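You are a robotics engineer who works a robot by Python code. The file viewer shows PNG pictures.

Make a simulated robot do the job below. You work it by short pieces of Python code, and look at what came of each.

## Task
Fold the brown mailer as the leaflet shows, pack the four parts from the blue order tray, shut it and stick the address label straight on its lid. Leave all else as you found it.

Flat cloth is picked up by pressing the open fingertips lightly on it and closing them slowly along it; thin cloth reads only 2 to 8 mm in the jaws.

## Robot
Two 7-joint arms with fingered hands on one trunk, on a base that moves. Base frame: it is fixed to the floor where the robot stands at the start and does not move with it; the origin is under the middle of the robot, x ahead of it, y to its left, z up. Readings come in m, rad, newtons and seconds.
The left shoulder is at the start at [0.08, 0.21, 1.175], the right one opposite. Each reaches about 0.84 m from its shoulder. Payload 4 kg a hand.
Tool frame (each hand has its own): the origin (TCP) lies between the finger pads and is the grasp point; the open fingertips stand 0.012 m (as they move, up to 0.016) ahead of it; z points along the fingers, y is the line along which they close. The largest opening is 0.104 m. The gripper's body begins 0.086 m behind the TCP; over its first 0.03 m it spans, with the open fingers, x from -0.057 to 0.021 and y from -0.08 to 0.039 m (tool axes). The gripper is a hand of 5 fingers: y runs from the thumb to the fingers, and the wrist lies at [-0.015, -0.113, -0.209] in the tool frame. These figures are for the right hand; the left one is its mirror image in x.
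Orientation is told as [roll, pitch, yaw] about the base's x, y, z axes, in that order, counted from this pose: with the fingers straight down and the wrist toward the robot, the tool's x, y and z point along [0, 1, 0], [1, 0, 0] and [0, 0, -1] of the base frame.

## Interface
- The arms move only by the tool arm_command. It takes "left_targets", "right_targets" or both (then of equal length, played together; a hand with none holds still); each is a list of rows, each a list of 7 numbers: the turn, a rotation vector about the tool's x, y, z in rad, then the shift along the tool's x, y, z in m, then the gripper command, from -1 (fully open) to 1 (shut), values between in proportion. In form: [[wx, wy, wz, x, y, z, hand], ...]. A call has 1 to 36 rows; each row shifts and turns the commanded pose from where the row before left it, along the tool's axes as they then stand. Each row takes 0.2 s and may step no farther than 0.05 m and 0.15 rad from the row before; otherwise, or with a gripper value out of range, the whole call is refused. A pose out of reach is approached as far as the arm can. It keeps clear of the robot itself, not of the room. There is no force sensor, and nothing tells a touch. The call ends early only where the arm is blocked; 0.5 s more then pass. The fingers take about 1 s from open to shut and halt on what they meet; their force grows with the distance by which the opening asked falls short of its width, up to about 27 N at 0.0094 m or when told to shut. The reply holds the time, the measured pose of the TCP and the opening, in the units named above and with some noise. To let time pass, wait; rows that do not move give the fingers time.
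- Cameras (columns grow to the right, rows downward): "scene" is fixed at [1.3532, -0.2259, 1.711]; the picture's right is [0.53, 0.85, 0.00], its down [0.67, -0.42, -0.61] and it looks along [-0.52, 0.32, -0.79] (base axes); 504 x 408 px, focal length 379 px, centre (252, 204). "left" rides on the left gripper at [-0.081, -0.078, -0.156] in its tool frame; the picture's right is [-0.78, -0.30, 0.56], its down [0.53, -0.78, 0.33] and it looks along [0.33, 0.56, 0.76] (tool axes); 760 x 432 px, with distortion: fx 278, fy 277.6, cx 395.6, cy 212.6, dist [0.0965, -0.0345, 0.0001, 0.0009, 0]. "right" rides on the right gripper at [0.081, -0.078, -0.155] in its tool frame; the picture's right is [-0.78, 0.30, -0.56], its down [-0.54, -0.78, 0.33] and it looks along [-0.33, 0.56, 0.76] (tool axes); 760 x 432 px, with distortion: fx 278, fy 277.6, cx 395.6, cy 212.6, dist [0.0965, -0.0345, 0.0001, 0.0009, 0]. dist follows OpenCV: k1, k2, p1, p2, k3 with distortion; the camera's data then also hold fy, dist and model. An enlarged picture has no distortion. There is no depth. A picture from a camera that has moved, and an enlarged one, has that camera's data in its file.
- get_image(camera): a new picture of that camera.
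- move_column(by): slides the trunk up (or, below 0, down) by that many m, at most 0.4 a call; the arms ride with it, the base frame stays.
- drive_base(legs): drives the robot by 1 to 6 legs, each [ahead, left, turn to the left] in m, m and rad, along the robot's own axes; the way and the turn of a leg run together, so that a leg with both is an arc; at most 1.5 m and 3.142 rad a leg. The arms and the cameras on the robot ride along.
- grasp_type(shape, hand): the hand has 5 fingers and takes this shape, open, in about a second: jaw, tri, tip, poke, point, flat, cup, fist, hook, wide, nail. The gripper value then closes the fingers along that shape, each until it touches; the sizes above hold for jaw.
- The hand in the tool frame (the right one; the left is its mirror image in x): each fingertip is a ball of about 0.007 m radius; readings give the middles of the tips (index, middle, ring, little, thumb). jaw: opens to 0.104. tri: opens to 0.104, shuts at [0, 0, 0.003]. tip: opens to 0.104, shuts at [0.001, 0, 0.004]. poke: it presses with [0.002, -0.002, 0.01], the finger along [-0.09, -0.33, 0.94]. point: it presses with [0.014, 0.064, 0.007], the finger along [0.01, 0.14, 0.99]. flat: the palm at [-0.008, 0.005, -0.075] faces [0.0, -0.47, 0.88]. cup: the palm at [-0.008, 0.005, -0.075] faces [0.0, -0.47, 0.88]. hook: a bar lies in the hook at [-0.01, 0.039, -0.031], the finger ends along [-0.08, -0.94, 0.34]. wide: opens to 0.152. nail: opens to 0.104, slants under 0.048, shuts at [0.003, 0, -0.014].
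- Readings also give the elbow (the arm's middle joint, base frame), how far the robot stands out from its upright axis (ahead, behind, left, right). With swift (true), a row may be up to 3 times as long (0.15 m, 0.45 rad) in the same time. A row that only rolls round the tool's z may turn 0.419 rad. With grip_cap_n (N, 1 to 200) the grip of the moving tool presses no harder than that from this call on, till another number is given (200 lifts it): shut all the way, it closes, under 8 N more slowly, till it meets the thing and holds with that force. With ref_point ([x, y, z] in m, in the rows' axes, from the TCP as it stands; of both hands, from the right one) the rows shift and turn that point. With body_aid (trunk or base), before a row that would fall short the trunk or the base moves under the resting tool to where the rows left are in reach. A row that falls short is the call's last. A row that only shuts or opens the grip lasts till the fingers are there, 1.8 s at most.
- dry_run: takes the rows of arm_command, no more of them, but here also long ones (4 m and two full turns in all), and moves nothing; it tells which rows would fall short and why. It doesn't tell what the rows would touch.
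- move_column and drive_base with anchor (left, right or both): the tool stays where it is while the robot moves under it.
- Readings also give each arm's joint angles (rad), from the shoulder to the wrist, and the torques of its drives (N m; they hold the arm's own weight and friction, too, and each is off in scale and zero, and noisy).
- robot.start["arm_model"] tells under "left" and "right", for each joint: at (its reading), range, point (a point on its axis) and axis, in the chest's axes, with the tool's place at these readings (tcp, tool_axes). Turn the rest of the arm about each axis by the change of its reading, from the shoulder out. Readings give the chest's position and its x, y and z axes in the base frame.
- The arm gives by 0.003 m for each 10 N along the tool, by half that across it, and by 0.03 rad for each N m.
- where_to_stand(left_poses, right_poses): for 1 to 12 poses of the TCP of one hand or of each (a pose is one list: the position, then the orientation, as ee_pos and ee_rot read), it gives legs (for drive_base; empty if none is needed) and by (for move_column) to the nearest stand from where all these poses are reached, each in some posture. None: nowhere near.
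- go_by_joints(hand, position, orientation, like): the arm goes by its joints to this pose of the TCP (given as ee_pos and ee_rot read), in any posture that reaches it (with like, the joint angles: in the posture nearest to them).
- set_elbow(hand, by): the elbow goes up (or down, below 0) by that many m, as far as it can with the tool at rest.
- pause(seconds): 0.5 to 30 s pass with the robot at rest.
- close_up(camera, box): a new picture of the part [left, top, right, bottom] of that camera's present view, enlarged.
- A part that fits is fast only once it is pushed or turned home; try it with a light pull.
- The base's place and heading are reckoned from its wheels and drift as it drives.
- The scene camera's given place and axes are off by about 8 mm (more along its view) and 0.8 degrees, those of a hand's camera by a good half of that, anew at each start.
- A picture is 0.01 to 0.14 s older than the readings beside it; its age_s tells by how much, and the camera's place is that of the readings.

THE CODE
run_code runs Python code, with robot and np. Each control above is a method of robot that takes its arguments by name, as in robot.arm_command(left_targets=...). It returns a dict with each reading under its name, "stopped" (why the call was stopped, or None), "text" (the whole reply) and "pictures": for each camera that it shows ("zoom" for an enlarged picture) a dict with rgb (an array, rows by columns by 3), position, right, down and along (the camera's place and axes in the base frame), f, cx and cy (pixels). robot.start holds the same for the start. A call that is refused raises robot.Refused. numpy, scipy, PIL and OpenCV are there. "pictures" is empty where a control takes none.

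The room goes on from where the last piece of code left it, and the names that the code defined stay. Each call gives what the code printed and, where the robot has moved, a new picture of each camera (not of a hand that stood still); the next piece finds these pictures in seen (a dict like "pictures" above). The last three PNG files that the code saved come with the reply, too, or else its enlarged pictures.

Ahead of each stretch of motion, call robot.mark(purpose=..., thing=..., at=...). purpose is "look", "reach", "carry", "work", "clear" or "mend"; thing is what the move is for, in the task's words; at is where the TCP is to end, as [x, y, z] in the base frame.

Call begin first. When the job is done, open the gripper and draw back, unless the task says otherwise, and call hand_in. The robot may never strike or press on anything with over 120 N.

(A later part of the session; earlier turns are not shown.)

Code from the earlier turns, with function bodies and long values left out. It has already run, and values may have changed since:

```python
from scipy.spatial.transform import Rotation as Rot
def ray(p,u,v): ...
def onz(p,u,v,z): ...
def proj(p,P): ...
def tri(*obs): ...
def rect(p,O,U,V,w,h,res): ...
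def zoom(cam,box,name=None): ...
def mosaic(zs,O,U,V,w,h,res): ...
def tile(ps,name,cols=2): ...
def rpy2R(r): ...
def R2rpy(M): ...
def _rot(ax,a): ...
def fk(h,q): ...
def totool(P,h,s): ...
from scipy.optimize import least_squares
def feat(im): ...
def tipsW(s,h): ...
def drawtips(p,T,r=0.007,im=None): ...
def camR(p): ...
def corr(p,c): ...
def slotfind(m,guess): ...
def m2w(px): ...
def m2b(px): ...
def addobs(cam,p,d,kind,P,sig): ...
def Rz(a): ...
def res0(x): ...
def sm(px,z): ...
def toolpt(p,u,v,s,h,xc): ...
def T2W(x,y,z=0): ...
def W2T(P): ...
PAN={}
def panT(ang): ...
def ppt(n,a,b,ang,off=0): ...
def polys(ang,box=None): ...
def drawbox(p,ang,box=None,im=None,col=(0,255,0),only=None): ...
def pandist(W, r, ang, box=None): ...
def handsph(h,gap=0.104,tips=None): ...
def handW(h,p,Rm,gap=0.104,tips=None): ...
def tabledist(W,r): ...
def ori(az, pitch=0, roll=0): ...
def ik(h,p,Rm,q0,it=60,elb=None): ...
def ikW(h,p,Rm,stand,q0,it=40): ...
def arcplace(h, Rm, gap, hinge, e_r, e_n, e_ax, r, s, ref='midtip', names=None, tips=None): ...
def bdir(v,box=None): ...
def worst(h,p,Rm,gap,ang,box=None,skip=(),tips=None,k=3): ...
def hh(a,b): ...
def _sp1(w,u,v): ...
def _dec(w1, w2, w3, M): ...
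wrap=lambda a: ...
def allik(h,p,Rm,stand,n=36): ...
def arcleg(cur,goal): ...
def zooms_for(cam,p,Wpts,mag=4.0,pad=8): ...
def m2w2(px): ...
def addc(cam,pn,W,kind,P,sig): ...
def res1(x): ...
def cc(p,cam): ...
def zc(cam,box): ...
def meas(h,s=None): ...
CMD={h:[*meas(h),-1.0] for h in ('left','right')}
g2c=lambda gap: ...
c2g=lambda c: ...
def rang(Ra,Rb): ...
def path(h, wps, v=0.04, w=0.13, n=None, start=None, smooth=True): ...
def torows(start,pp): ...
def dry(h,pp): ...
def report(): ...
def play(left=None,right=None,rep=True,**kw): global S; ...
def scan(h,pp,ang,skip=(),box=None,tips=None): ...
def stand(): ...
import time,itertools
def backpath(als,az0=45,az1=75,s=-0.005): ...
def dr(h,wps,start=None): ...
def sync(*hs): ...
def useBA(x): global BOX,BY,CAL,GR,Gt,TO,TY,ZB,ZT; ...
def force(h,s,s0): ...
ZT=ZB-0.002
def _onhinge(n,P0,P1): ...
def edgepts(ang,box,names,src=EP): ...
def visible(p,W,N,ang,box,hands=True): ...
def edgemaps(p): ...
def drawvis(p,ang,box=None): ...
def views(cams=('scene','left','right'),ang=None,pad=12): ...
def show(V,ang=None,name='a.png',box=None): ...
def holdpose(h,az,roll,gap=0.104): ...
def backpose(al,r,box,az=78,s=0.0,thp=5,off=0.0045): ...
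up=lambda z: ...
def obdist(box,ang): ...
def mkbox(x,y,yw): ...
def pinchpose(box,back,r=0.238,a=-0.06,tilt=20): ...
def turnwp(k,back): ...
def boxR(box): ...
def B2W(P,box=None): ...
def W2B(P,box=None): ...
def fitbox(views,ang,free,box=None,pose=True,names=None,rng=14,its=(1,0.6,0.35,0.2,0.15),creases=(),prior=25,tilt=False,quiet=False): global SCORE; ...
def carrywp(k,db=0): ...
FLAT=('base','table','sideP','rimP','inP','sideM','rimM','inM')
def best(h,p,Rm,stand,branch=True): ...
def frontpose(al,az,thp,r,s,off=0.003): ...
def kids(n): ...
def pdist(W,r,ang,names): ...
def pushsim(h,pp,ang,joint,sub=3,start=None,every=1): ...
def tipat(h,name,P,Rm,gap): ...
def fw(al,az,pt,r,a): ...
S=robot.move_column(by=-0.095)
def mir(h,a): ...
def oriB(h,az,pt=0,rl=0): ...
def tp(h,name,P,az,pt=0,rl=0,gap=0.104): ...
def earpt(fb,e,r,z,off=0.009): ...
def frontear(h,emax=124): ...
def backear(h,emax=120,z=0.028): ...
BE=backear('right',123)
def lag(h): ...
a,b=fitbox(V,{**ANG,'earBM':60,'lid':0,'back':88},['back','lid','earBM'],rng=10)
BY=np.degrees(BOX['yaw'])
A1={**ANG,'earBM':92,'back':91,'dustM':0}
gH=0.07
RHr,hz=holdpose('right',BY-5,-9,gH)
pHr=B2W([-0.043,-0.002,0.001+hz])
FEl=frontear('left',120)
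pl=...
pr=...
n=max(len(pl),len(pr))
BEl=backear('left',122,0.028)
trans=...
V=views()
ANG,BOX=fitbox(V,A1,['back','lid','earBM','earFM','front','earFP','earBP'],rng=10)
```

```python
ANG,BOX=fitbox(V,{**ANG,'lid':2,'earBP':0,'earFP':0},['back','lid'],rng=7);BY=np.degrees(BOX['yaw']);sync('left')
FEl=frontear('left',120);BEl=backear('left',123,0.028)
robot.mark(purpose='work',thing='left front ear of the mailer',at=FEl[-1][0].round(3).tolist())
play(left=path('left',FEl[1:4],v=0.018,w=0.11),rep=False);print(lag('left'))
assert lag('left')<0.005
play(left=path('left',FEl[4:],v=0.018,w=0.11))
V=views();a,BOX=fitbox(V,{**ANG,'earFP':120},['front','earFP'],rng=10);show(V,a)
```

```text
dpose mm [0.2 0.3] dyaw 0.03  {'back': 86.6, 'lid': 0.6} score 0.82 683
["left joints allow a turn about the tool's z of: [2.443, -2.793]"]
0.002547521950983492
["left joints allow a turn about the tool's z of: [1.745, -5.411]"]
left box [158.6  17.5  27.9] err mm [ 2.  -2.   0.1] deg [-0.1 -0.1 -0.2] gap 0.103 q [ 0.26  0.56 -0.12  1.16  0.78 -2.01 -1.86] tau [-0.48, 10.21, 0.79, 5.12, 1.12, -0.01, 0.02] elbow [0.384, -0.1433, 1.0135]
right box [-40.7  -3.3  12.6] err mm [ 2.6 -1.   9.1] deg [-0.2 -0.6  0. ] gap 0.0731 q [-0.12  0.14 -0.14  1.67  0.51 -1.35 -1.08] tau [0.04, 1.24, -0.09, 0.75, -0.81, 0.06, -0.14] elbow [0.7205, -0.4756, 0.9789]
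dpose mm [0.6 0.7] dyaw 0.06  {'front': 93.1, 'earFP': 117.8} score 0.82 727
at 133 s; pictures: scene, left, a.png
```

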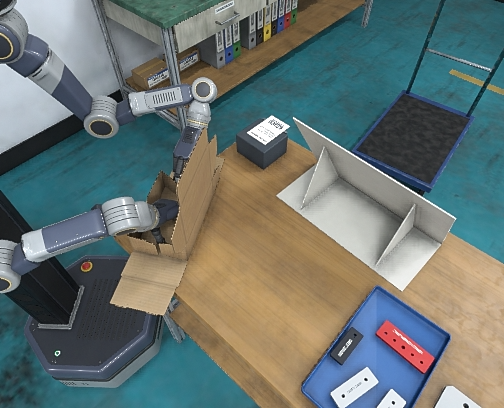

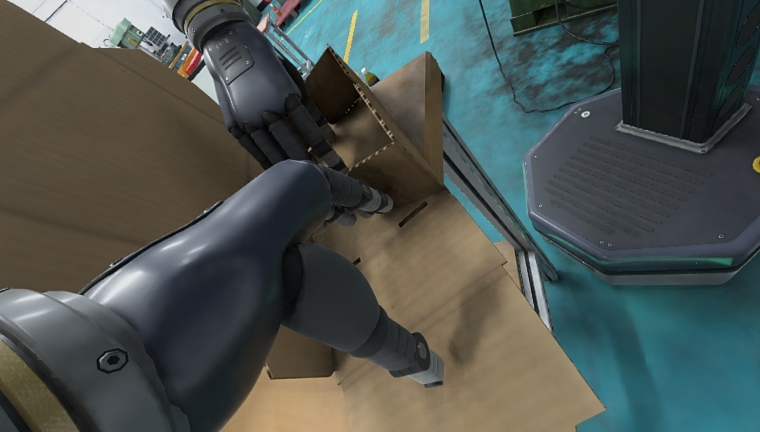

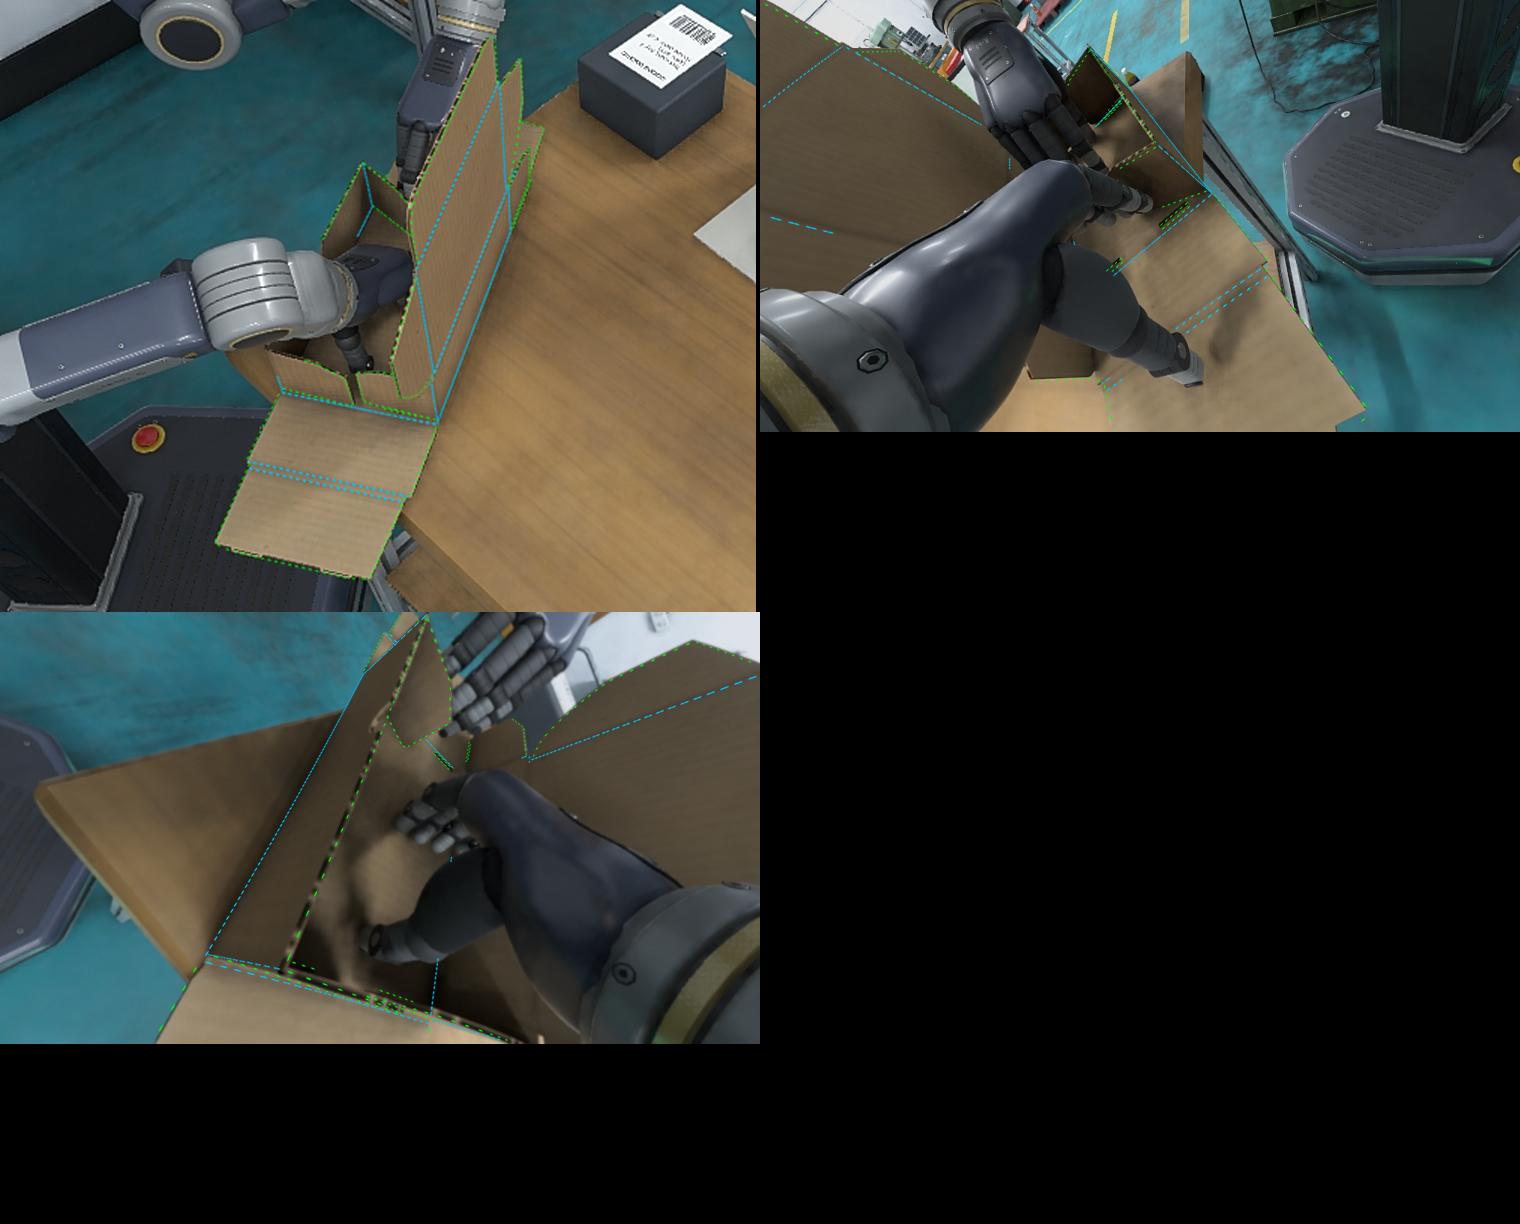

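```python
def boxd(Q,lo,hi):
    d=np.maximum(np.array(lo)-Q,Q-np.array(hi));return np.linalg.norm(np.maximum(d,0),axis=1)+np.minimum(d.max(1),0)
OBX={'disp':([0.034,0.446,0.8],[0.162,0.6,ZT+0.095]),'leaflet':([0.24,0.39,0.8],[0.68,0.6,1.12]),'tray':([0.61,0.03,0.8],[0.81,0.34,ZT+0.028])}
def worst(h,p,Rm,gap,ang,box=None,skip=(),tips=None,k=3):
    W,r,N=handW(h,p,Rm,gap,tips);d=pandist(W,r,ang,box);d['table']=tabledist(W,r);Q=W2T(W)
    for n,(lo,hi) in OBX.items(): d[n]=boxd(Q,lo,hi)-r
    o=sorted([(round(float(v.min())*1000,1),n,str(N[v.argmin()])) for n,v in d.items() if n not in skip]);return o[:k]
sync('left');ANG=dict(a,earFP=90)
trans=[(*frontear('left',122)[-1],0.004),(*tp('left','idxtip',[-0.15,0.02,0.034],0,6),0.025),tp('left','idxtip',[-0.212,-0.03,0.036],-8,6),tp('left','idxtip',[-0.208,-0.094,0.032],-14,6),BEl[0]]
pl=path('left',trans,v=0.035);scan('left',pl[4:],ANG);scan('left',pl,ANG,skip=list(PAN)+['table'])
robot.mark(purpose='reach',thing='left back ear of the mailer',at=BEl[0][0].round(3).tolist())
play(left=pl)
V=views();ANG,BOX=fitbox(V,ANG,['front','earFP','back','lid','earBP'],rng=8);show(V)
```

```text
left 5 [((4.2, 'earBP', 'idx'), 4), ((4.8, 'disp', 'th'), 3), ((10.3, 'disp', 'lit'), 2)]
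left 9 [((4.8, 'disp', 'th'), 7), ((10.3, 'disp', 'lit'), 6), ((11.0, 'disp', 'th'), 8)]
["left joints allow a turn about the tool's z of: [0.349, -4.014]"]
left box [228.4 -89.5  26. ] err mm [-0.2  1.   0.7] deg [0.1 0.  0.3] gap 0.1024 q [ 0.29  0.9  -0.03  0.59  0.74 -1.71 -1.84] tau [-1.03, 13.82, 0.74, 5.71, 1.18, -0.01, 0.05] elbow [0.4016, -0.0642, 1.0795]
right box [-41.7  -4.   12.1] err mm [ 2.2 -1.   8.6] deg [-0.  -0.4  0. ] gap 0.0655 q [-0.12  0.14 -0.14  1.68  0.52 -1.34 -1.08] tau [-0.63, 2.04, -0.28, 1.0, -0.63, -0.03, -0.24] elbow [0.7232, -0.4716, 0.9806]
dpose mm [-0.2 -0.3] dyaw 0.02  {'front': 90.5, 'earFP': 78.4, 'back': 87.2, 'lid': 0.0, 'earBP': -0.2} score 0.82 725
at 135 s; pictures: scene, right, left, a.png
```

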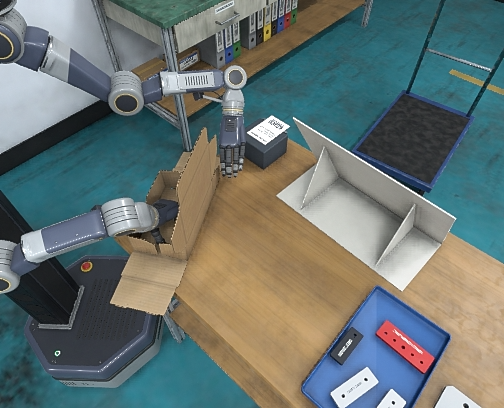

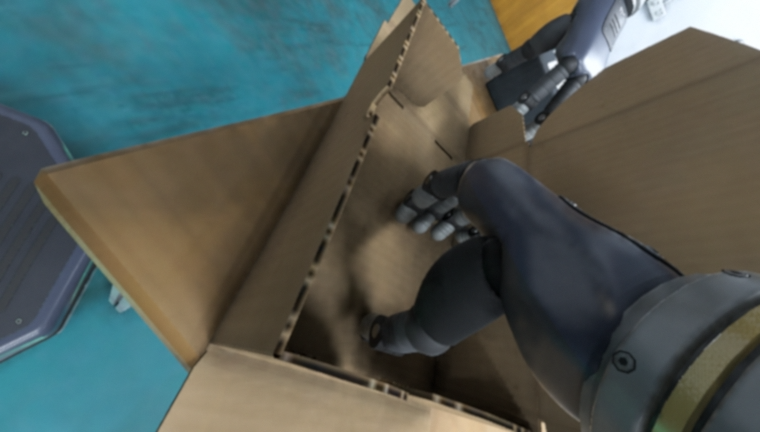

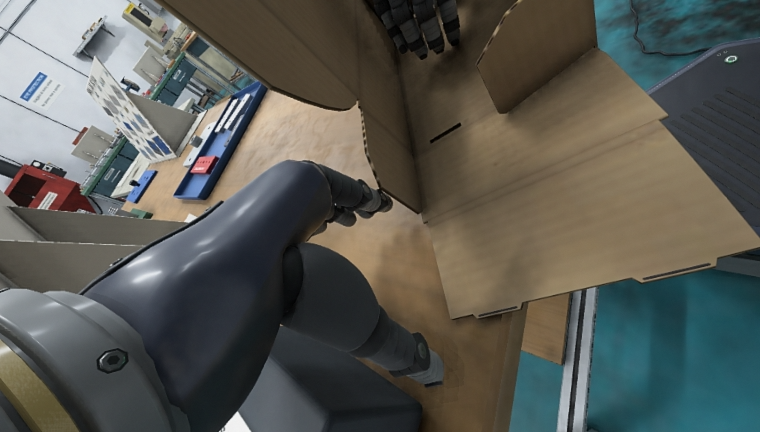

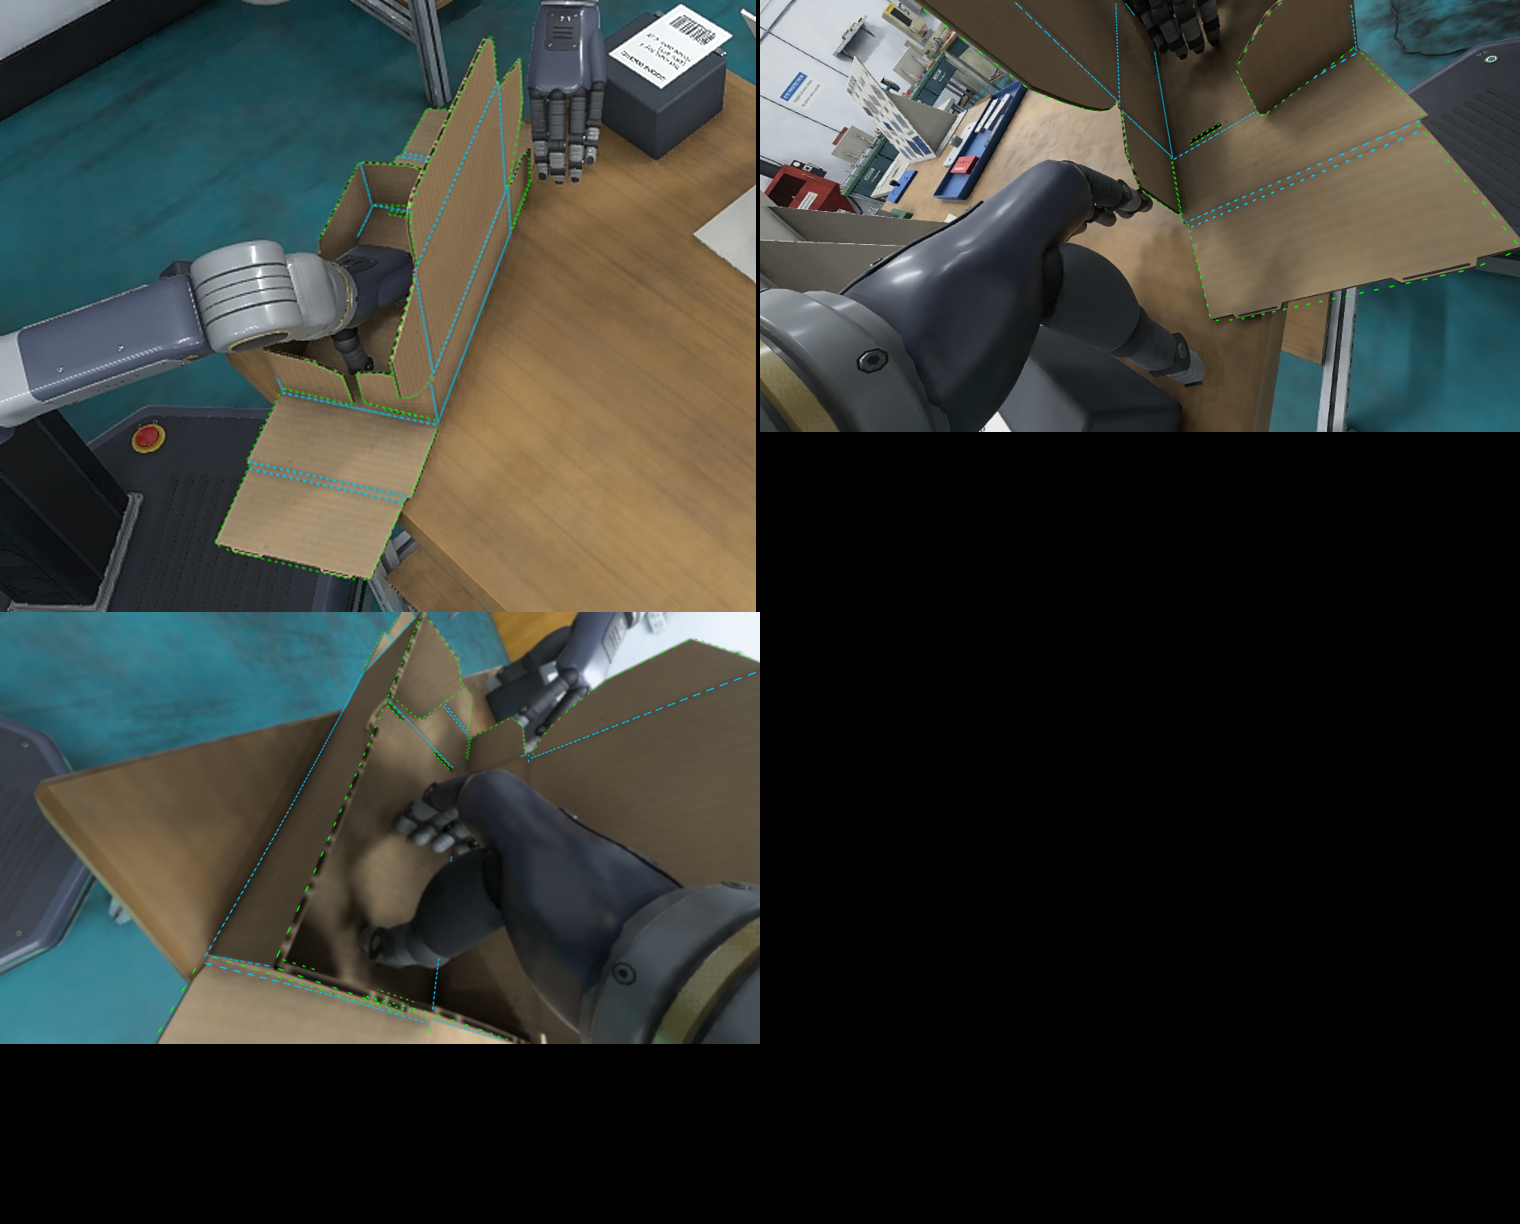

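```python
BY=np.degrees(BOX['yaw']);sync('left')
BEl=backear('left',123,0.028)[:3]+[tp('left','idxtip',[0.0-0.152,-0.012,0.028],-18,3),tp('left','idxtip',[-0.133,0.016,0.028],-6,3),tp('left','idxtip',[-0.112,0.024,0.028],0,3),tp('left','idxtip',[-0.092,0.024,0.028],0,3)]
a=pushsim('left',BEl,{**ANG,'earFP':135},'earBP',sub=6);print();pushsim('left',BEl,{**ANG,'earBP':135},'earFP',sub=6)
print(hh(BEl[-1][:2],(*meas('right'),0.07,S['right_fingertips'])),worst('right',*meas('right'),0.07,{**ANG,'earBP':125,'earFP':125},skip=FLAT,tips=S['right_fingertips'],k=5))
```

```text
0 ang 0 earBP idx d3 [ 178 -127  -14] [(10.2, 'table', 'thtip')]
1 ang 15 earBP idx d1 [ 180 -126  -11] [(12.2, 'table', 'thtip')]
2 ang 38 earBP idx d1 [ 181 -125  -12] [(17.6, 'inP', 'thtip')]
3 ang 65 earBP idxtip d1 [ 187 -100   -8] [(14.3, 'inP', 'thtip')]
4 ang 82 earBP mid d1 [ 190 -116   -8] [(14.3, 'inP', 'thtip')]
5 ang 101 earBP ring d0 [ 179 -120  -10] [(14.3, 'inP', 'thtip')]
6 ang 120 earBP littip d0 [ 167 -123   -9] [(13.1, 'earFP', 'idxtip')]

0 ang 78 earFP idx d99 [287 128 -30] [(10.2, 'table', 'thtip')]
1 ang 78 earFP idx d83 [269 119 -34] [(12.2, 'table', 'thtip')]
2 ang 78 earFP idx d58 [242 119 -33] [(17.6, 'inP', 'thtip')]
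3 ang 78 earFP idxtip d22 [205 103 -21] [(14.3, 'inP', 'thtip')]
4 ang 82 earFP mid d1 [190 121  -8] [(14.3, 'inP', 'thtip')]
5 ang 103 earFP mid d1 [179 120 -11] [(14.3, 'inP', 'thtip')]
6 ang 122 earFP idxtip d1 [166 103 -10] [(14.3, 'inP', 'thtip')]
(np.float64(60.0), 'ring', 'mid') [(19.4, 'earBM', 'th'), (20.9, 'back', 'littip'), (21.5, 'earFM', 'th'), (24.9, 'lid', 'lit'), (46.6, 'front', 'idx')]
at 135 s; pictures: none, as the robot has not moved
```

```python
BEl=[tp('left','idxtip',earpt('B',e,r,0.027,off),az,pt) for e,r,az,off,pt in [(10,0.06,-12,0.010,5),(35,0.059,-17,0.010,4),(60,0.054,-22,0.010,3),(90,0.052,-24,0.009,3),(124,0.056,-28,0.014,3)]]
pushsim('left',BEl,ANG,'earBP',sub=6);pl=path('left',BEl,v=0.01);scan('left',pl,ANG,skip=('earBP',))
robot.mark(purpose='work',thing='left back ear of the mailer',at=BEl[-1][0].round(3).tolist())
play(left=path('left',BEl[:2],v=0.014,w=0.11))
V=views();ANG,BOX=fitbox(V,{**ANG,'earBP':30,'back':91},['back','lid','earBP'],rng=10);show(V)
```

```text
0 ang 15 earBP idx d1 [ 180 -125  -11] [(11.2, 'table', 'thtip')]
1 ang 37 earBP idx d0 [ 180 -124  -11] [(16.6, 'inP', 'thtip')]
2 ang 61 earBP idx d1 [ 171 -114  -11] [(13.3, 'inP', 'thtip')]
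3 ang 91 earBP idxtip d1 [166 -99 -10] [(13.3, 'inP', 'thtip')]
4 ang 125 earBP mid d0 [ 154 -117  -10] [(6.6, 'back', 'littip')]
left 15 [((6.6, 'back', 'littip'), 14), ((10.3, 'back', 'littip'), 13), ((10.9, 'table', 'thtip'), 0)]
["left joints allow a turn about the tool's z of: [1.571, -4.712]"]
left box [226.3 -35.9  24.8] err mm [ 1.3  1.5 -1.6] deg [0.1 0.  0.1] gap 0.1024 q [ 0.33  0.64 -0.01  1.04  0.72 -1.8  -1.67] tau [-1.02, 11.61, -0.15, 5.3, 0.96, -0.13, 0.08] elbow [0.3796, -0.1207, 1.0295]
right box [-40.8  -3.8  12.3] err mm [ 2.8 -1.1  8.8] deg [-0.2 -0.5 -0. ] gap 0.0686 q [-0.12  0.14 -0.14  1.67  0.51 -1.34 -1.08] tau [-0.49, 1.98, -0.07, 0.89, -0.91, -0.28, -0.15] elbow [0.7232, -0.4716, 0.9806]
dpose mm [-0.7 -0.6] dyaw 0.01  {'back': 91.3, 'lid': 1.7, 'earBP': 29.8} score 0.85 629
at 137 s; pictures: scene, left, a.png
```

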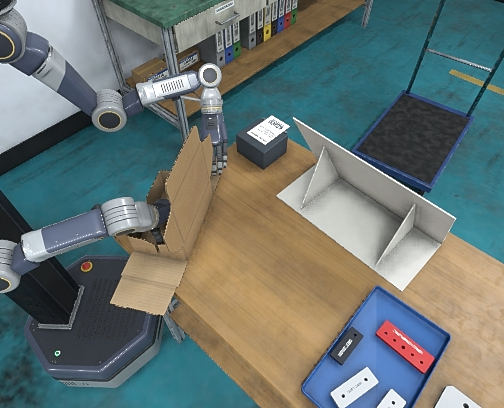

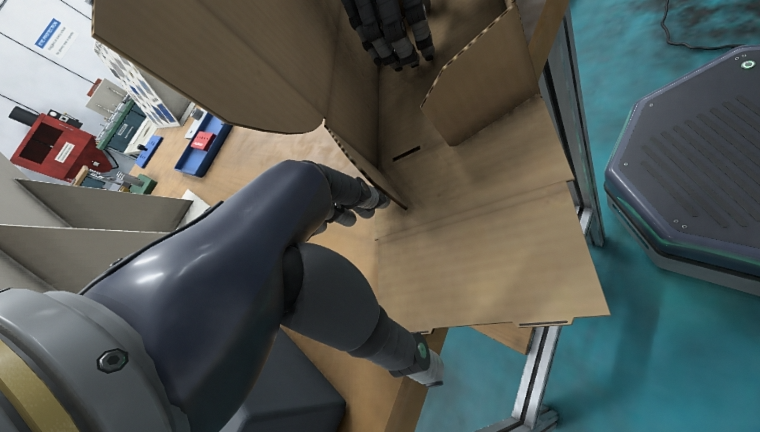

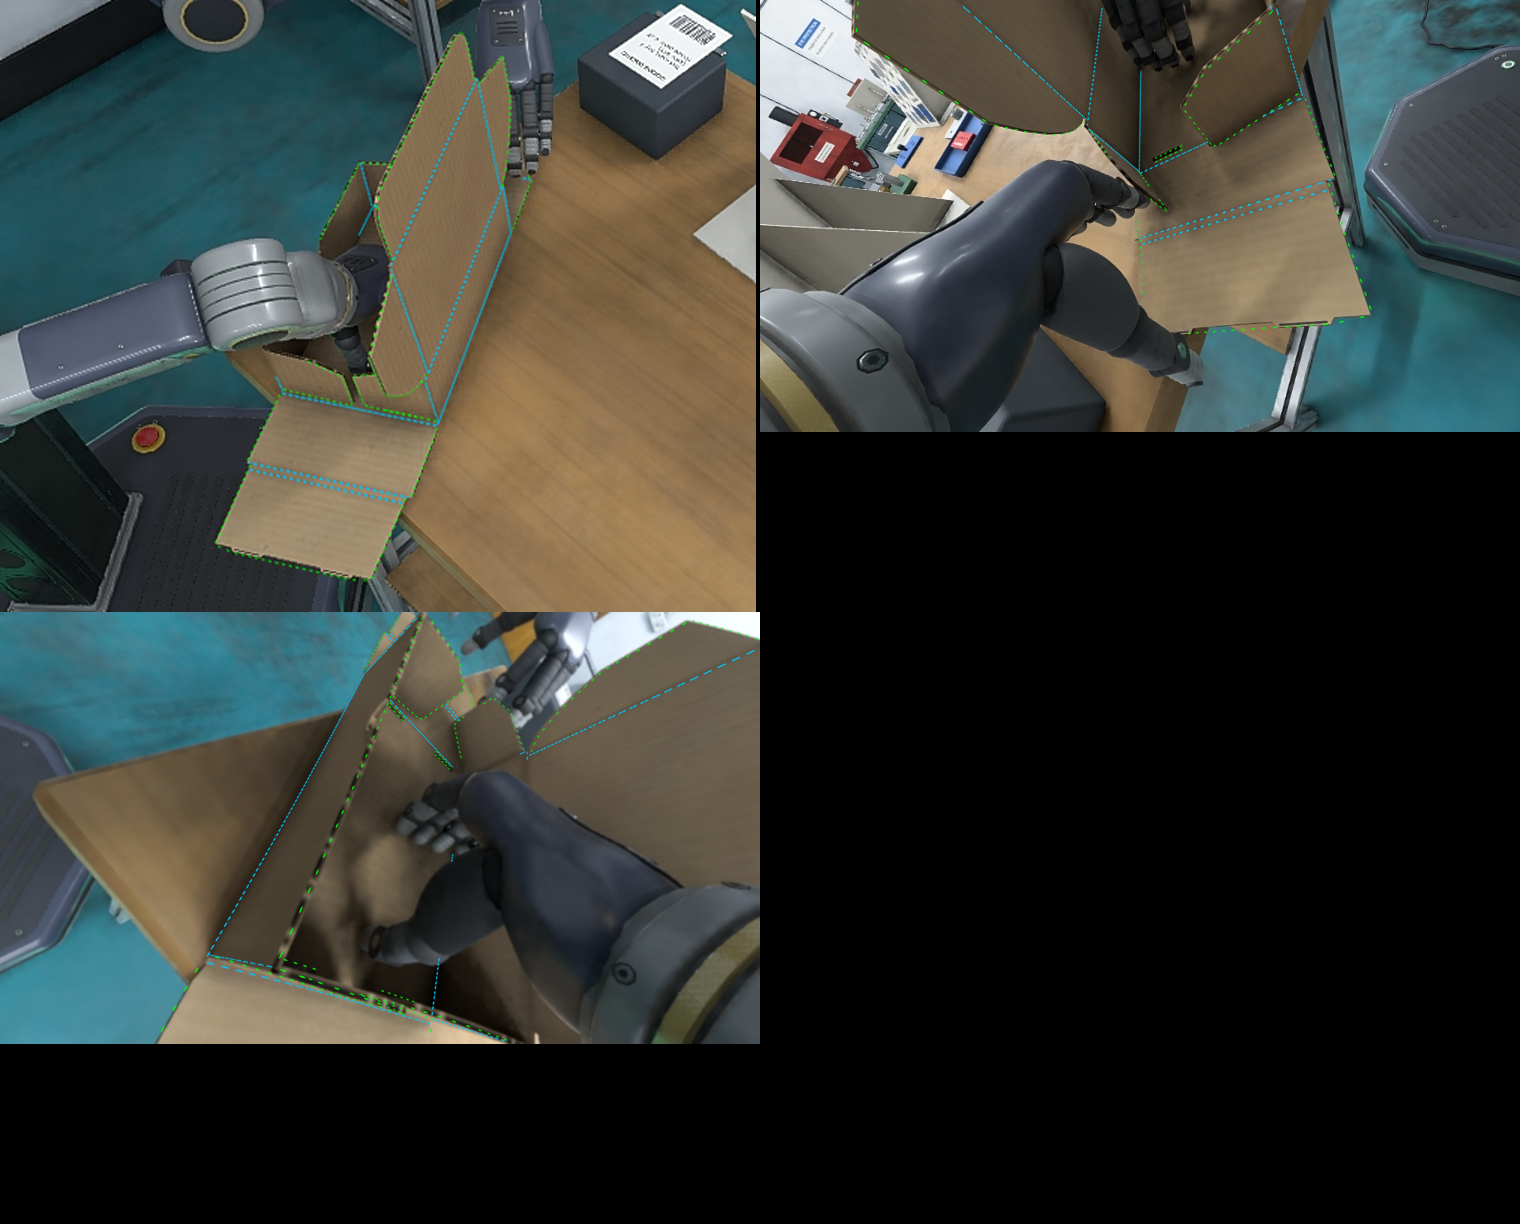

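```python
sync('left')
play(left=path('left',BEl[2:],v=0.018,w=0.11),rep=False);print(lag('left'))
V=views(('left','right'));a,b=fitbox(V,{**ANG,'earBP':122,'back':89},['back','earBP'],rng=10)
assert lag('left')<0.005
S=robot.pause(seconds=2.2)
pl=path('left',[(*tp('left','idxtip',[-0.135,-0.018,0.03],-22,3),0.025),(*tp('left','idxtip',[-0.148,0.01,0.03],-10,4),0.025),(*tp('left','idxtip',[-0.135,0.032,0.03],0,5),0.025),(*frontear('left',123)[-1],0.016)])
pushsim('left',pl,{**ANG,'earBP':90},'earFP',sub=2);
robot.mark(purpose='mend',thing='left front ear (sprang back; press longer)',at=pl[-1][0].round(3).tolist())
play(left=pl)
V=views();ANG,BOX=fitbox(V,{**ANG,'earBP':92,'earFP':121,'back':88,'front':93},['back','lid','earBP','earFP','front'],rng=10);show(V)
```

```text
["left joints allow a turn about the tool's z of: [2.443, -4.712]"]
0.0011091587642606008
dpose mm [-0. -1.] dyaw 0.07  {'back': 91.4, 'earBP': 124.4} score 0.83 346
0 ang 78 earFP idx d14 [205 138   3] [(-0.8, 'earBP', 'idxtip')]
1 ang 78 earFP idx d13 [204 130 -11] [(15.0, 'earBP', 'idxtip')]
2 ang 78 earFP idxtip d10 [191 105 -17] [(15.2, 'inP', 'thtip')]
3 ang 78 earFP mid d11 [196 123 -17] [(13.9, 'inP', 'thtip')]
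4 ang 80 earFP mid d1 [177 122 -11] [(12.4, 'inP', 'thtip')]
5 ang 90 earFP mid d1 [166 123 -11] [(4.5, 'earBP', 'ring')]
6 ang 106 earFP mid d1 [164 123 -11] [(-5.9, 'earBP', 'lit')]
7 ang 125 earFP idxtip d0 [155 105  -9] [(2.9, 'earBP', 'lit')]
["left joints allow a turn about the tool's z of: [1.745, -3.316]"]
left box [149.9  20.   29.2] err mm [-3.8 -0.5  1.4] deg [-0.4  0.3 -0.1] gap 0.1028 q [ 0.27  0.55 -0.16  1.18  0.81 -2.   -1.82] tau [-1.42, 10.38, 0.32, 4.93, 1.41, 0.13, 0.05] elbow [0.376, -0.1458, 1.01]
right box [-40.1  -3.5  12.3] err mm [ 2.9 -1.3  8.8] deg [-0.1 -0.6  0.1] gap 0.0685 q [-0.12  0.14 -0.14  1.67  0.51 -1.34 -1.08] tau [-0.36, 1.11, 0.01, 0.94, -0.66, -0.07, -0.22] elbow [0.7215, -0.4702, 0.9806]
dpose mm [-0.2 -0.1] dyaw 0.01  {'back': 90.2, 'lid': 2.3, 'earBP': 108.6, 'earFP': 126.2, 'front': 91.4} score 0.84 668
at 142 s; pictures: scene, left, a.png
```

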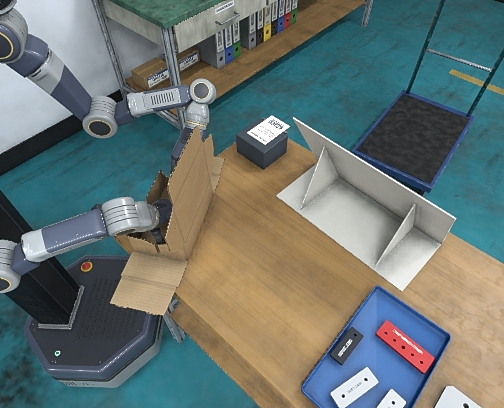

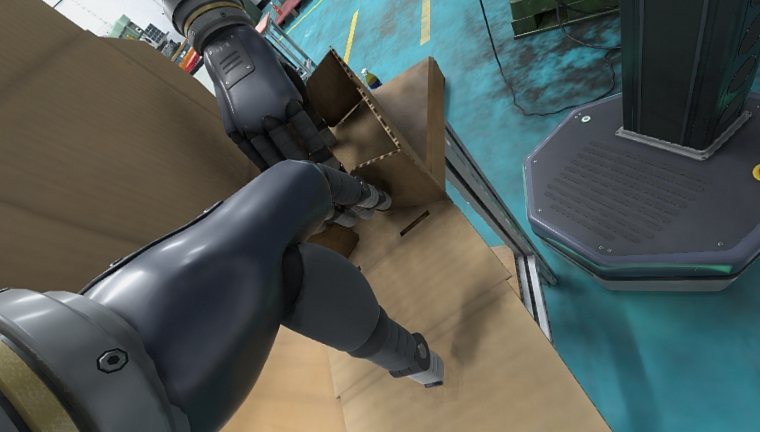

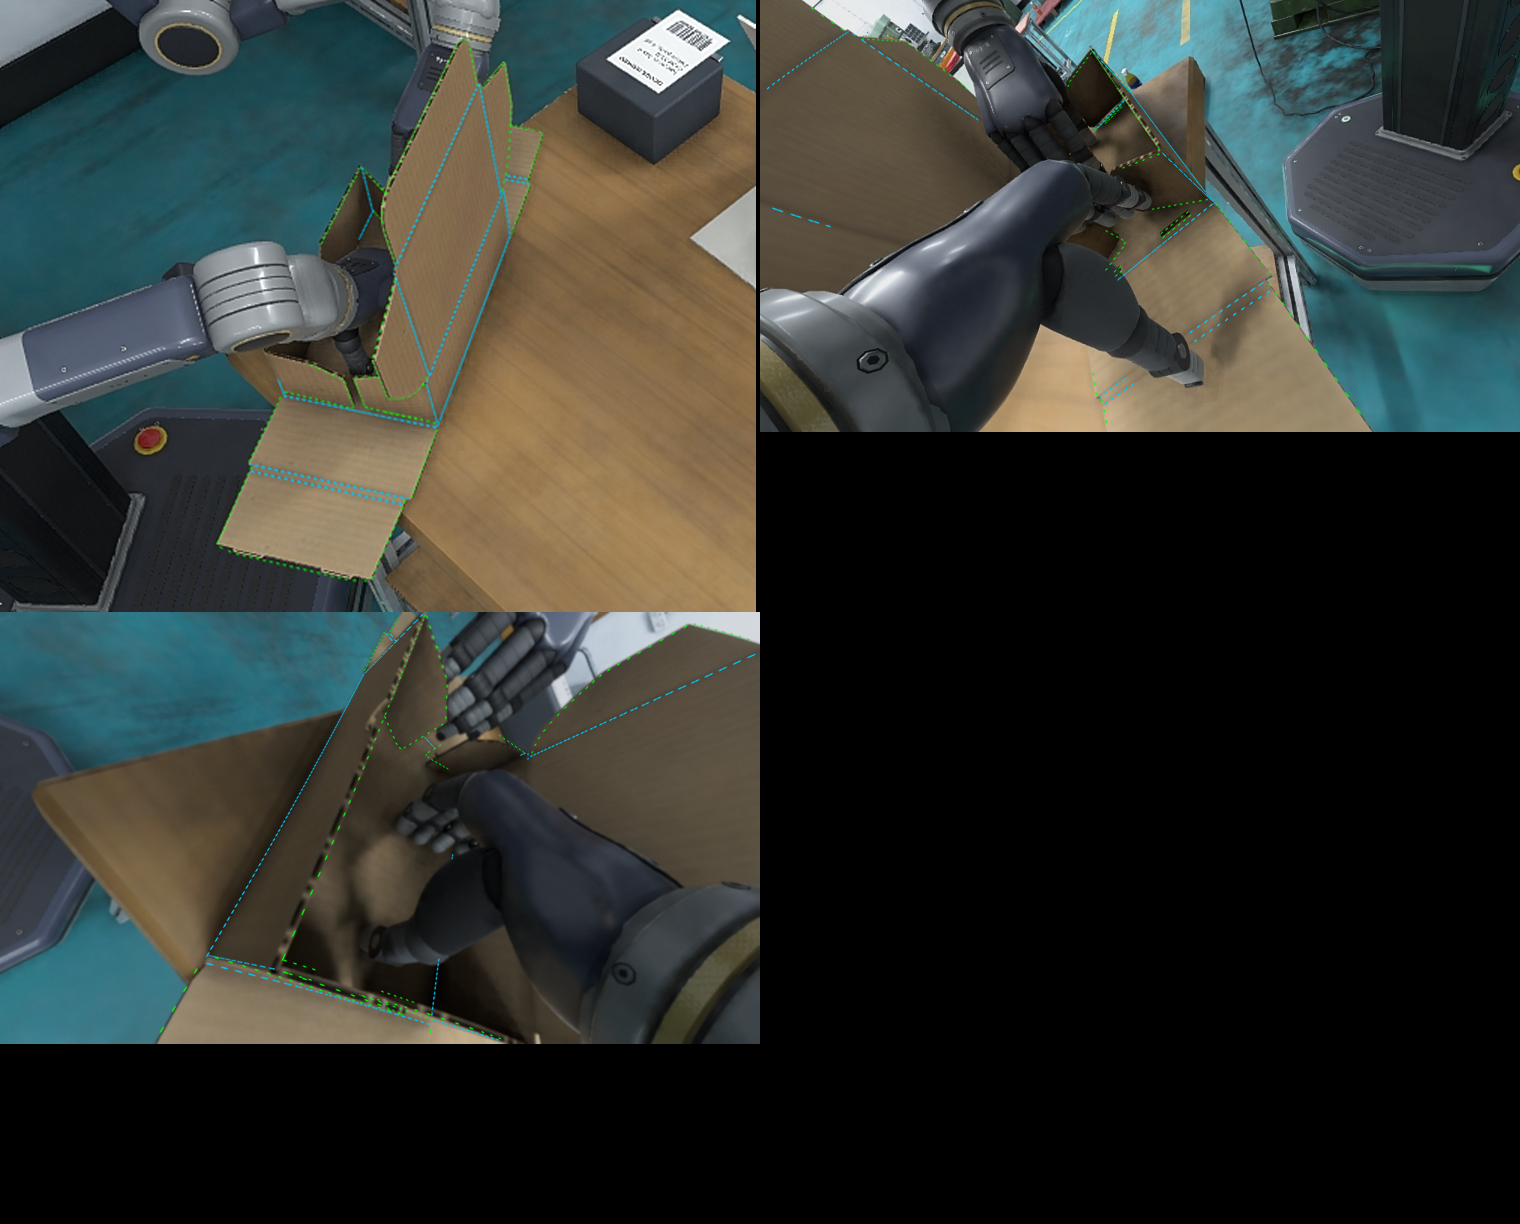

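```python
from scipy.optimize import minimize
def pd_all(P,r,ang,names):
    T=panT(ang);out=[]
    for n in names:
        Rm,t=T[n];Q=(P-t)@Rm;V=np.array(PAN[n][3]);E=np.roll(V,-1,0)-V
        D=Q[:,None,:2]-V[None];u=np.clip((D*E).sum(2)/(E*E).sum(1),0,1);de=np.linalg.norm(D-u[...,None]*E,axis=2).min(1)
        cr=E[:,0]*D[...,1]-E[:,1]*D[...,0];de[(cr>=0).all(1)|(cr<=0).all(1)]=0
        out.append((np.hypot(de,Q[:,2])-r-0.0015,Q))
    return out
def chainsim(h,keys,ang,joints,k,lim,sub=6,yl=35,rest=None):
    ang=dict(ang);th=np.array([ang.get(j,0) for j in joints],float);rest=th.copy() if rest is None else np.array(rest,float);prev=keys[0];names=kids(joints[0]);k=np.array(k,float)
    for i,cur in enumerate(keys):
        for t in (np.arange(sub)+1)/sub:
            p=prev[0]+(cur[0]-prev[0])*t;Rm=prev[1]@Rot.from_rotvec(Rot.from_matrix(prev[1].T@cur[1]).as_rotvec()*t).as_matrix();gap=c2g(prev[2]+(cur[2]-prev[2])*t)
            W,r,N=handW(h,p,Rm,gap);P=W2B(W)
            def f(x):
                a={**ang,**dict(zip(joints,x))};d=np.concatenate([o[0] for o in pd_all(P,r,a,names)]);e=x-rest;e=np.sign(e)*np.sqrt(np.where(np.abs(e)<yl,e*e,yl*yl+2*yl*(np.abs(e)-yl)+0.15*(np.abs(e)-yl)**2))
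                return np.r_[np.sqrt(k)*e,np.minimum(d,0)*4e4,np.maximum(x-lim,0)*30,(x-th)*0.1]
            th=least_squares(f,th,x_scale=1.0,max_nfev=25).x;e=th-rest;rest+=np.sign(e)*np.maximum(np.abs(e)-yl,0)
        prev=cur;a={**ang,**dict(zip(joints,th))};o=pd_all(P,r,a,names)
        print(i,th.round(),[(n,str(N[d.argmin()]),round(d.min()*1000),(Q[d.argmin()]*1000).round().astype(int).tolist()) for n,(d,Q) in zip(names,o) if d.min()<0.012 and not n.startswith('rim')],worst(h,p,Rm,gap,a,skip=names,k=1))
    return a
def sidekeys(h):
    K=[((-0.232,0.035,-0.036),-36,56,0.104),((-0.226,0.032,0.0),-33,54,0.104),((-0.205,0.022,0.05),-26,50,0.104),((-0.165,0.012,0.092),-16,42,0.104),((-0.118,0.003,0.112),-8,35,0.104),
       ((-0.082,0.0,0.108),-4,33,0.085),((-0.062,0.0,0.08),-2,24,0.06),((-0.063,0.0,0.053),0,10,0.052),((-0.071,0.0,0.033),0,2,0.042),((-0.085,0.0,0.024),0,0,0.026),((-0.101,0.0,0.022),0,0,0.009)]
    return [tp(h,'midtip',P,az,pt,-4,g) for P,az,pt,g in K]
BY=np.degrees(BOX['yaw']);A2={**ANG,'earFP':90,'earBP':90,'back':88,'lid':1,'front':90}
SK=sidekeys('left');t0=time.time()
chainsim('left',SK,A2,['sideP','rimP','inP'],[1,0.95,0.95],np.array([91,100,170]));print(time.time()-t0)
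print([best('left',*q[:2],stand())[:2] for q in SK])
print([hh((*q[:2],c2g(q[2])),(*meas('right'),0.07,S['right_fingertips']))[0] for q in SK[4:]])
```

```text
0 [1. 0. 0.] [('inP', 'mid', 0, [262, 60, -11])] [(37.8, 'table', 'ringtip')]
1 [11.  6.  5.] [('inP', 'mid', 0, [258, 55, -11])] [(31.7, 'table', 'ringtip')]
2 [0. 0. 0.] [] [(49.8, 'table', 'midtip')]
3 [-4. 21. 22.] [('inP', 'th', 0, [272, 47, -10])] [(46.6, 'earFP', 'idxtip')]
4 [-0.  0.  0.] [] [(39.1, 'earFP', 'idxtip')]
5 [-0.  0.  0.] [] [(39.8, 'dustP', 'lit')]
6 [-0.  0.  0.] [] [(8.8, 'earFP', 'thtip')]
7 [-0.  0.  0.] [] [(7.2, 'earFP', 'thtip')]
8 [-0.  0.  0.] [] [(5.9, 'earFP', 'thtip')]
9 [-0.  0.  0.] [] [(3.9, 'earFP', 'thtip')]
10 [-0.  0.  0.] [] [(2.9, 'earFP', 'thtip')]
2.0070154666900635
[(0.623, None), (0.594, None), (0.557, 0.37), (0.519, 0.48), (0.493, 0.56), (0.482, 0.6), (0.46, 0.75), (0.44, 0.83), (0.43, 0.86), (0.432, 0.86), (0.434, 0.85)]
[np.float64(100.5), np.float64(66.6), np.float64(36.4), np.float64(24.7), np.float64(23.1), np.float64(28.7), np.float64(41.1)]
at 142 s; pictures: none, as the robot has not moved
```

```python
def sidekeys(h,az0=-58):
    K=[((-0.205,0.024,-0.042),az0,56,0.104),((-0.203,0.02,-0.005),az0+5,54,0.104),((-0.192,0.014,0.04),az0*0.66,50,0.104),((-0.163,0.008,0.08),az0*0.36,42,0.104),((-0.122,0.003,0.103),-8,35,0.104),
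       ((-0.085,0.0,0.104),-4,33,0.088),((-0.064,0.0,0.08),-2,24,0.062),((-0.064,0.0,0.053),0,10,0.054),((-0.071,0.0,0.033),0,2,0.044),((-0.085,0.0,0.024),0,0,0.027),((-0.101,0.0,0.022),0,0,0.009)]
    return [tp(h,'midtip',P,az,pt,-4,g) for P,az,pt,g in K]
SK=sidekeys('left');t0=time.time()
chainsim('left',SK,A2,['sideP','rimP','inP'],[1,0.95,0.95],np.array([91,100,170]),sub=20);print(time.time()-t0)
print([best('left',*q[:2],stand())[:2] for q in SK])
```

```text
0 [0. 0. 0.] [('inP', 'mid', 2, [227, 66, -14])] [(21.9, 'table', 'midtip')]
1 [15.  6.  5.] [('inP', 'mid', 0, [225, 52, -11])] [(15.3, 'table', 'midtip')]
2 [36.  6.  3.] [('sideP', 'idxtip', 1, [192, 28, -8]), ('inP', 'idx', 0, [197, 32, -9])] [(35.6, 'table', 'midtip')]
3 [66.  7.  5.] [('sideP', 'idxtip', 10, [205, 24, -5]), ('inP', 'idxtip', 0, [203, 24, -8])] [(39.1, 'earFP', 'idxtip')]
4 [87. 11.  9.] [('inP', 'idxtip', 0, [216, 20, -8])] [(30.9, 'earFP', 'idxtip')]
5 [91. 30. 27.] [('inP', 'idxtip', 0, [230, 17, -8])] [(39.8, 'dustP', 'lit')]
6 [82. 68. 32.] [('sideP', 'thtip', 2, [167, 11, -11]), ('inP', 'idxtip', 0, [249, 17, -8])] [(12.6, 'earFP', 'thtip')]
7 [82. 93. 32.] [('sideP', 'th', 0, [189, 12, -12]), ('inP', 'idxtip', 0, [250, 17, -8])] [(10.1, 'earFP', 'thtip')]
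8 [ 87. 100.  44.] [('sideP', 'th', 0, [187, 14, -13]), ('inP', 'idxtip', 0, [249, 17, -8])] [(7.9, 'earFP', 'thtip')]
9 [ 87. 100.  61.] [('sideP', 'th', 0, [189, 14, -14]), ('inP', 'idxtip', 0, [247, 17, -8])] [(4.9, 'earFP', 'thtip')]
10 [ 91. 100.  81.] [('sideP', 'thtip', 0, [138, 11, -9]), ('inP', 'littip', 0, [222, -31, -8])] [(2.9, 'earFP', 'thtip')]
9.547528743743896
[(0.562, 0.48), (0.534, 0.45), (0.522, 0.45), (0.51, 0.52), (0.5, 0.54), (0.486, 0.6), (0.462, 0.75), (0.44, 0.82), (0.431, 0.86), (0.432, 0.86), (0.434, 0.85)]
at 142 s; pictures: none, as the robot has not moved
```

```python
sync('left')
def toflap(h,K0): return [(*tp(h,'idxtip',[-0.14,0.04,0.033],0,6),0.025),tp(h,'midtip',[-0.19,0.105,0.04],-35,22),tp(h,'midtip',[-0.225,0.115,-0.02],-52,46),tp(h,'midtip',[-0.212,0.07,-0.046],-58,55),(*K0,0.03)]
pl=path('left',toflap('left',SK[0]));scan('left',pl[2:],A2);t=dr('left',pl+SK[1:]);print(t)
assert t.startswith('every')
robot.mark(purpose='reach',thing='left side wall of the mailer',at=SK[0][0].round(3).tolist())
play(left=pl)
V=views();ANG,BOX=fitbox(V,A2,['back','lid','earBP','earFP','front','earBM','earFM','dustP','sideP'],rng=10);show(V)
```

```text
left 13 [((2.9, 'inP', 'mid'), 12), ((10.5, 'inP', 'thtip'), 0), ((10.7, 'inP', 'ring'), 11)]
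every row is in reach
["left joints allow a turn about the tool's z of: [0.698, -1.571]"]
left box [220.1  56.  -92.4] err mm [ 2.4 -2.9 -3.1] deg [ 0.2 -0.2  0.1] gap 0.1018 q [ 0.8   0.22  0.06  0.57  1.56 -1.64 -2.43] tau [-0.42, 5.62, -0.03, 4.49, 1.1, -0.64, 0.05] elbow [0.3361, -0.2343, 0.9826]
right box [-40.   -3.2  12.3] err mm [ 2.7 -1.1  8.8] deg [ 0.  -0.5 -0.1] gap 0.0685 q [-0.12  0.14 -0.14  1.67  0.51 -1.34 -1.08] tau [-0.64, 2.02, -0.29, 0.73, -0.77, -0.27, -0.18] elbow [0.7207, -0.4673, 0.9831]
dpose mm [0.5 0.1] dyaw 0.08  {'back': 92.6, 'lid': -1.5, 'earBP': 91.6, 'earFP': 84.7, 'front': 88.2, 'earBM': 92.2, 'earFM': 88.1, 'dustP': -1.9, 'sideP': 0.3} score 0.77 679
at 146 s; pictures: scene, left, a.png
```

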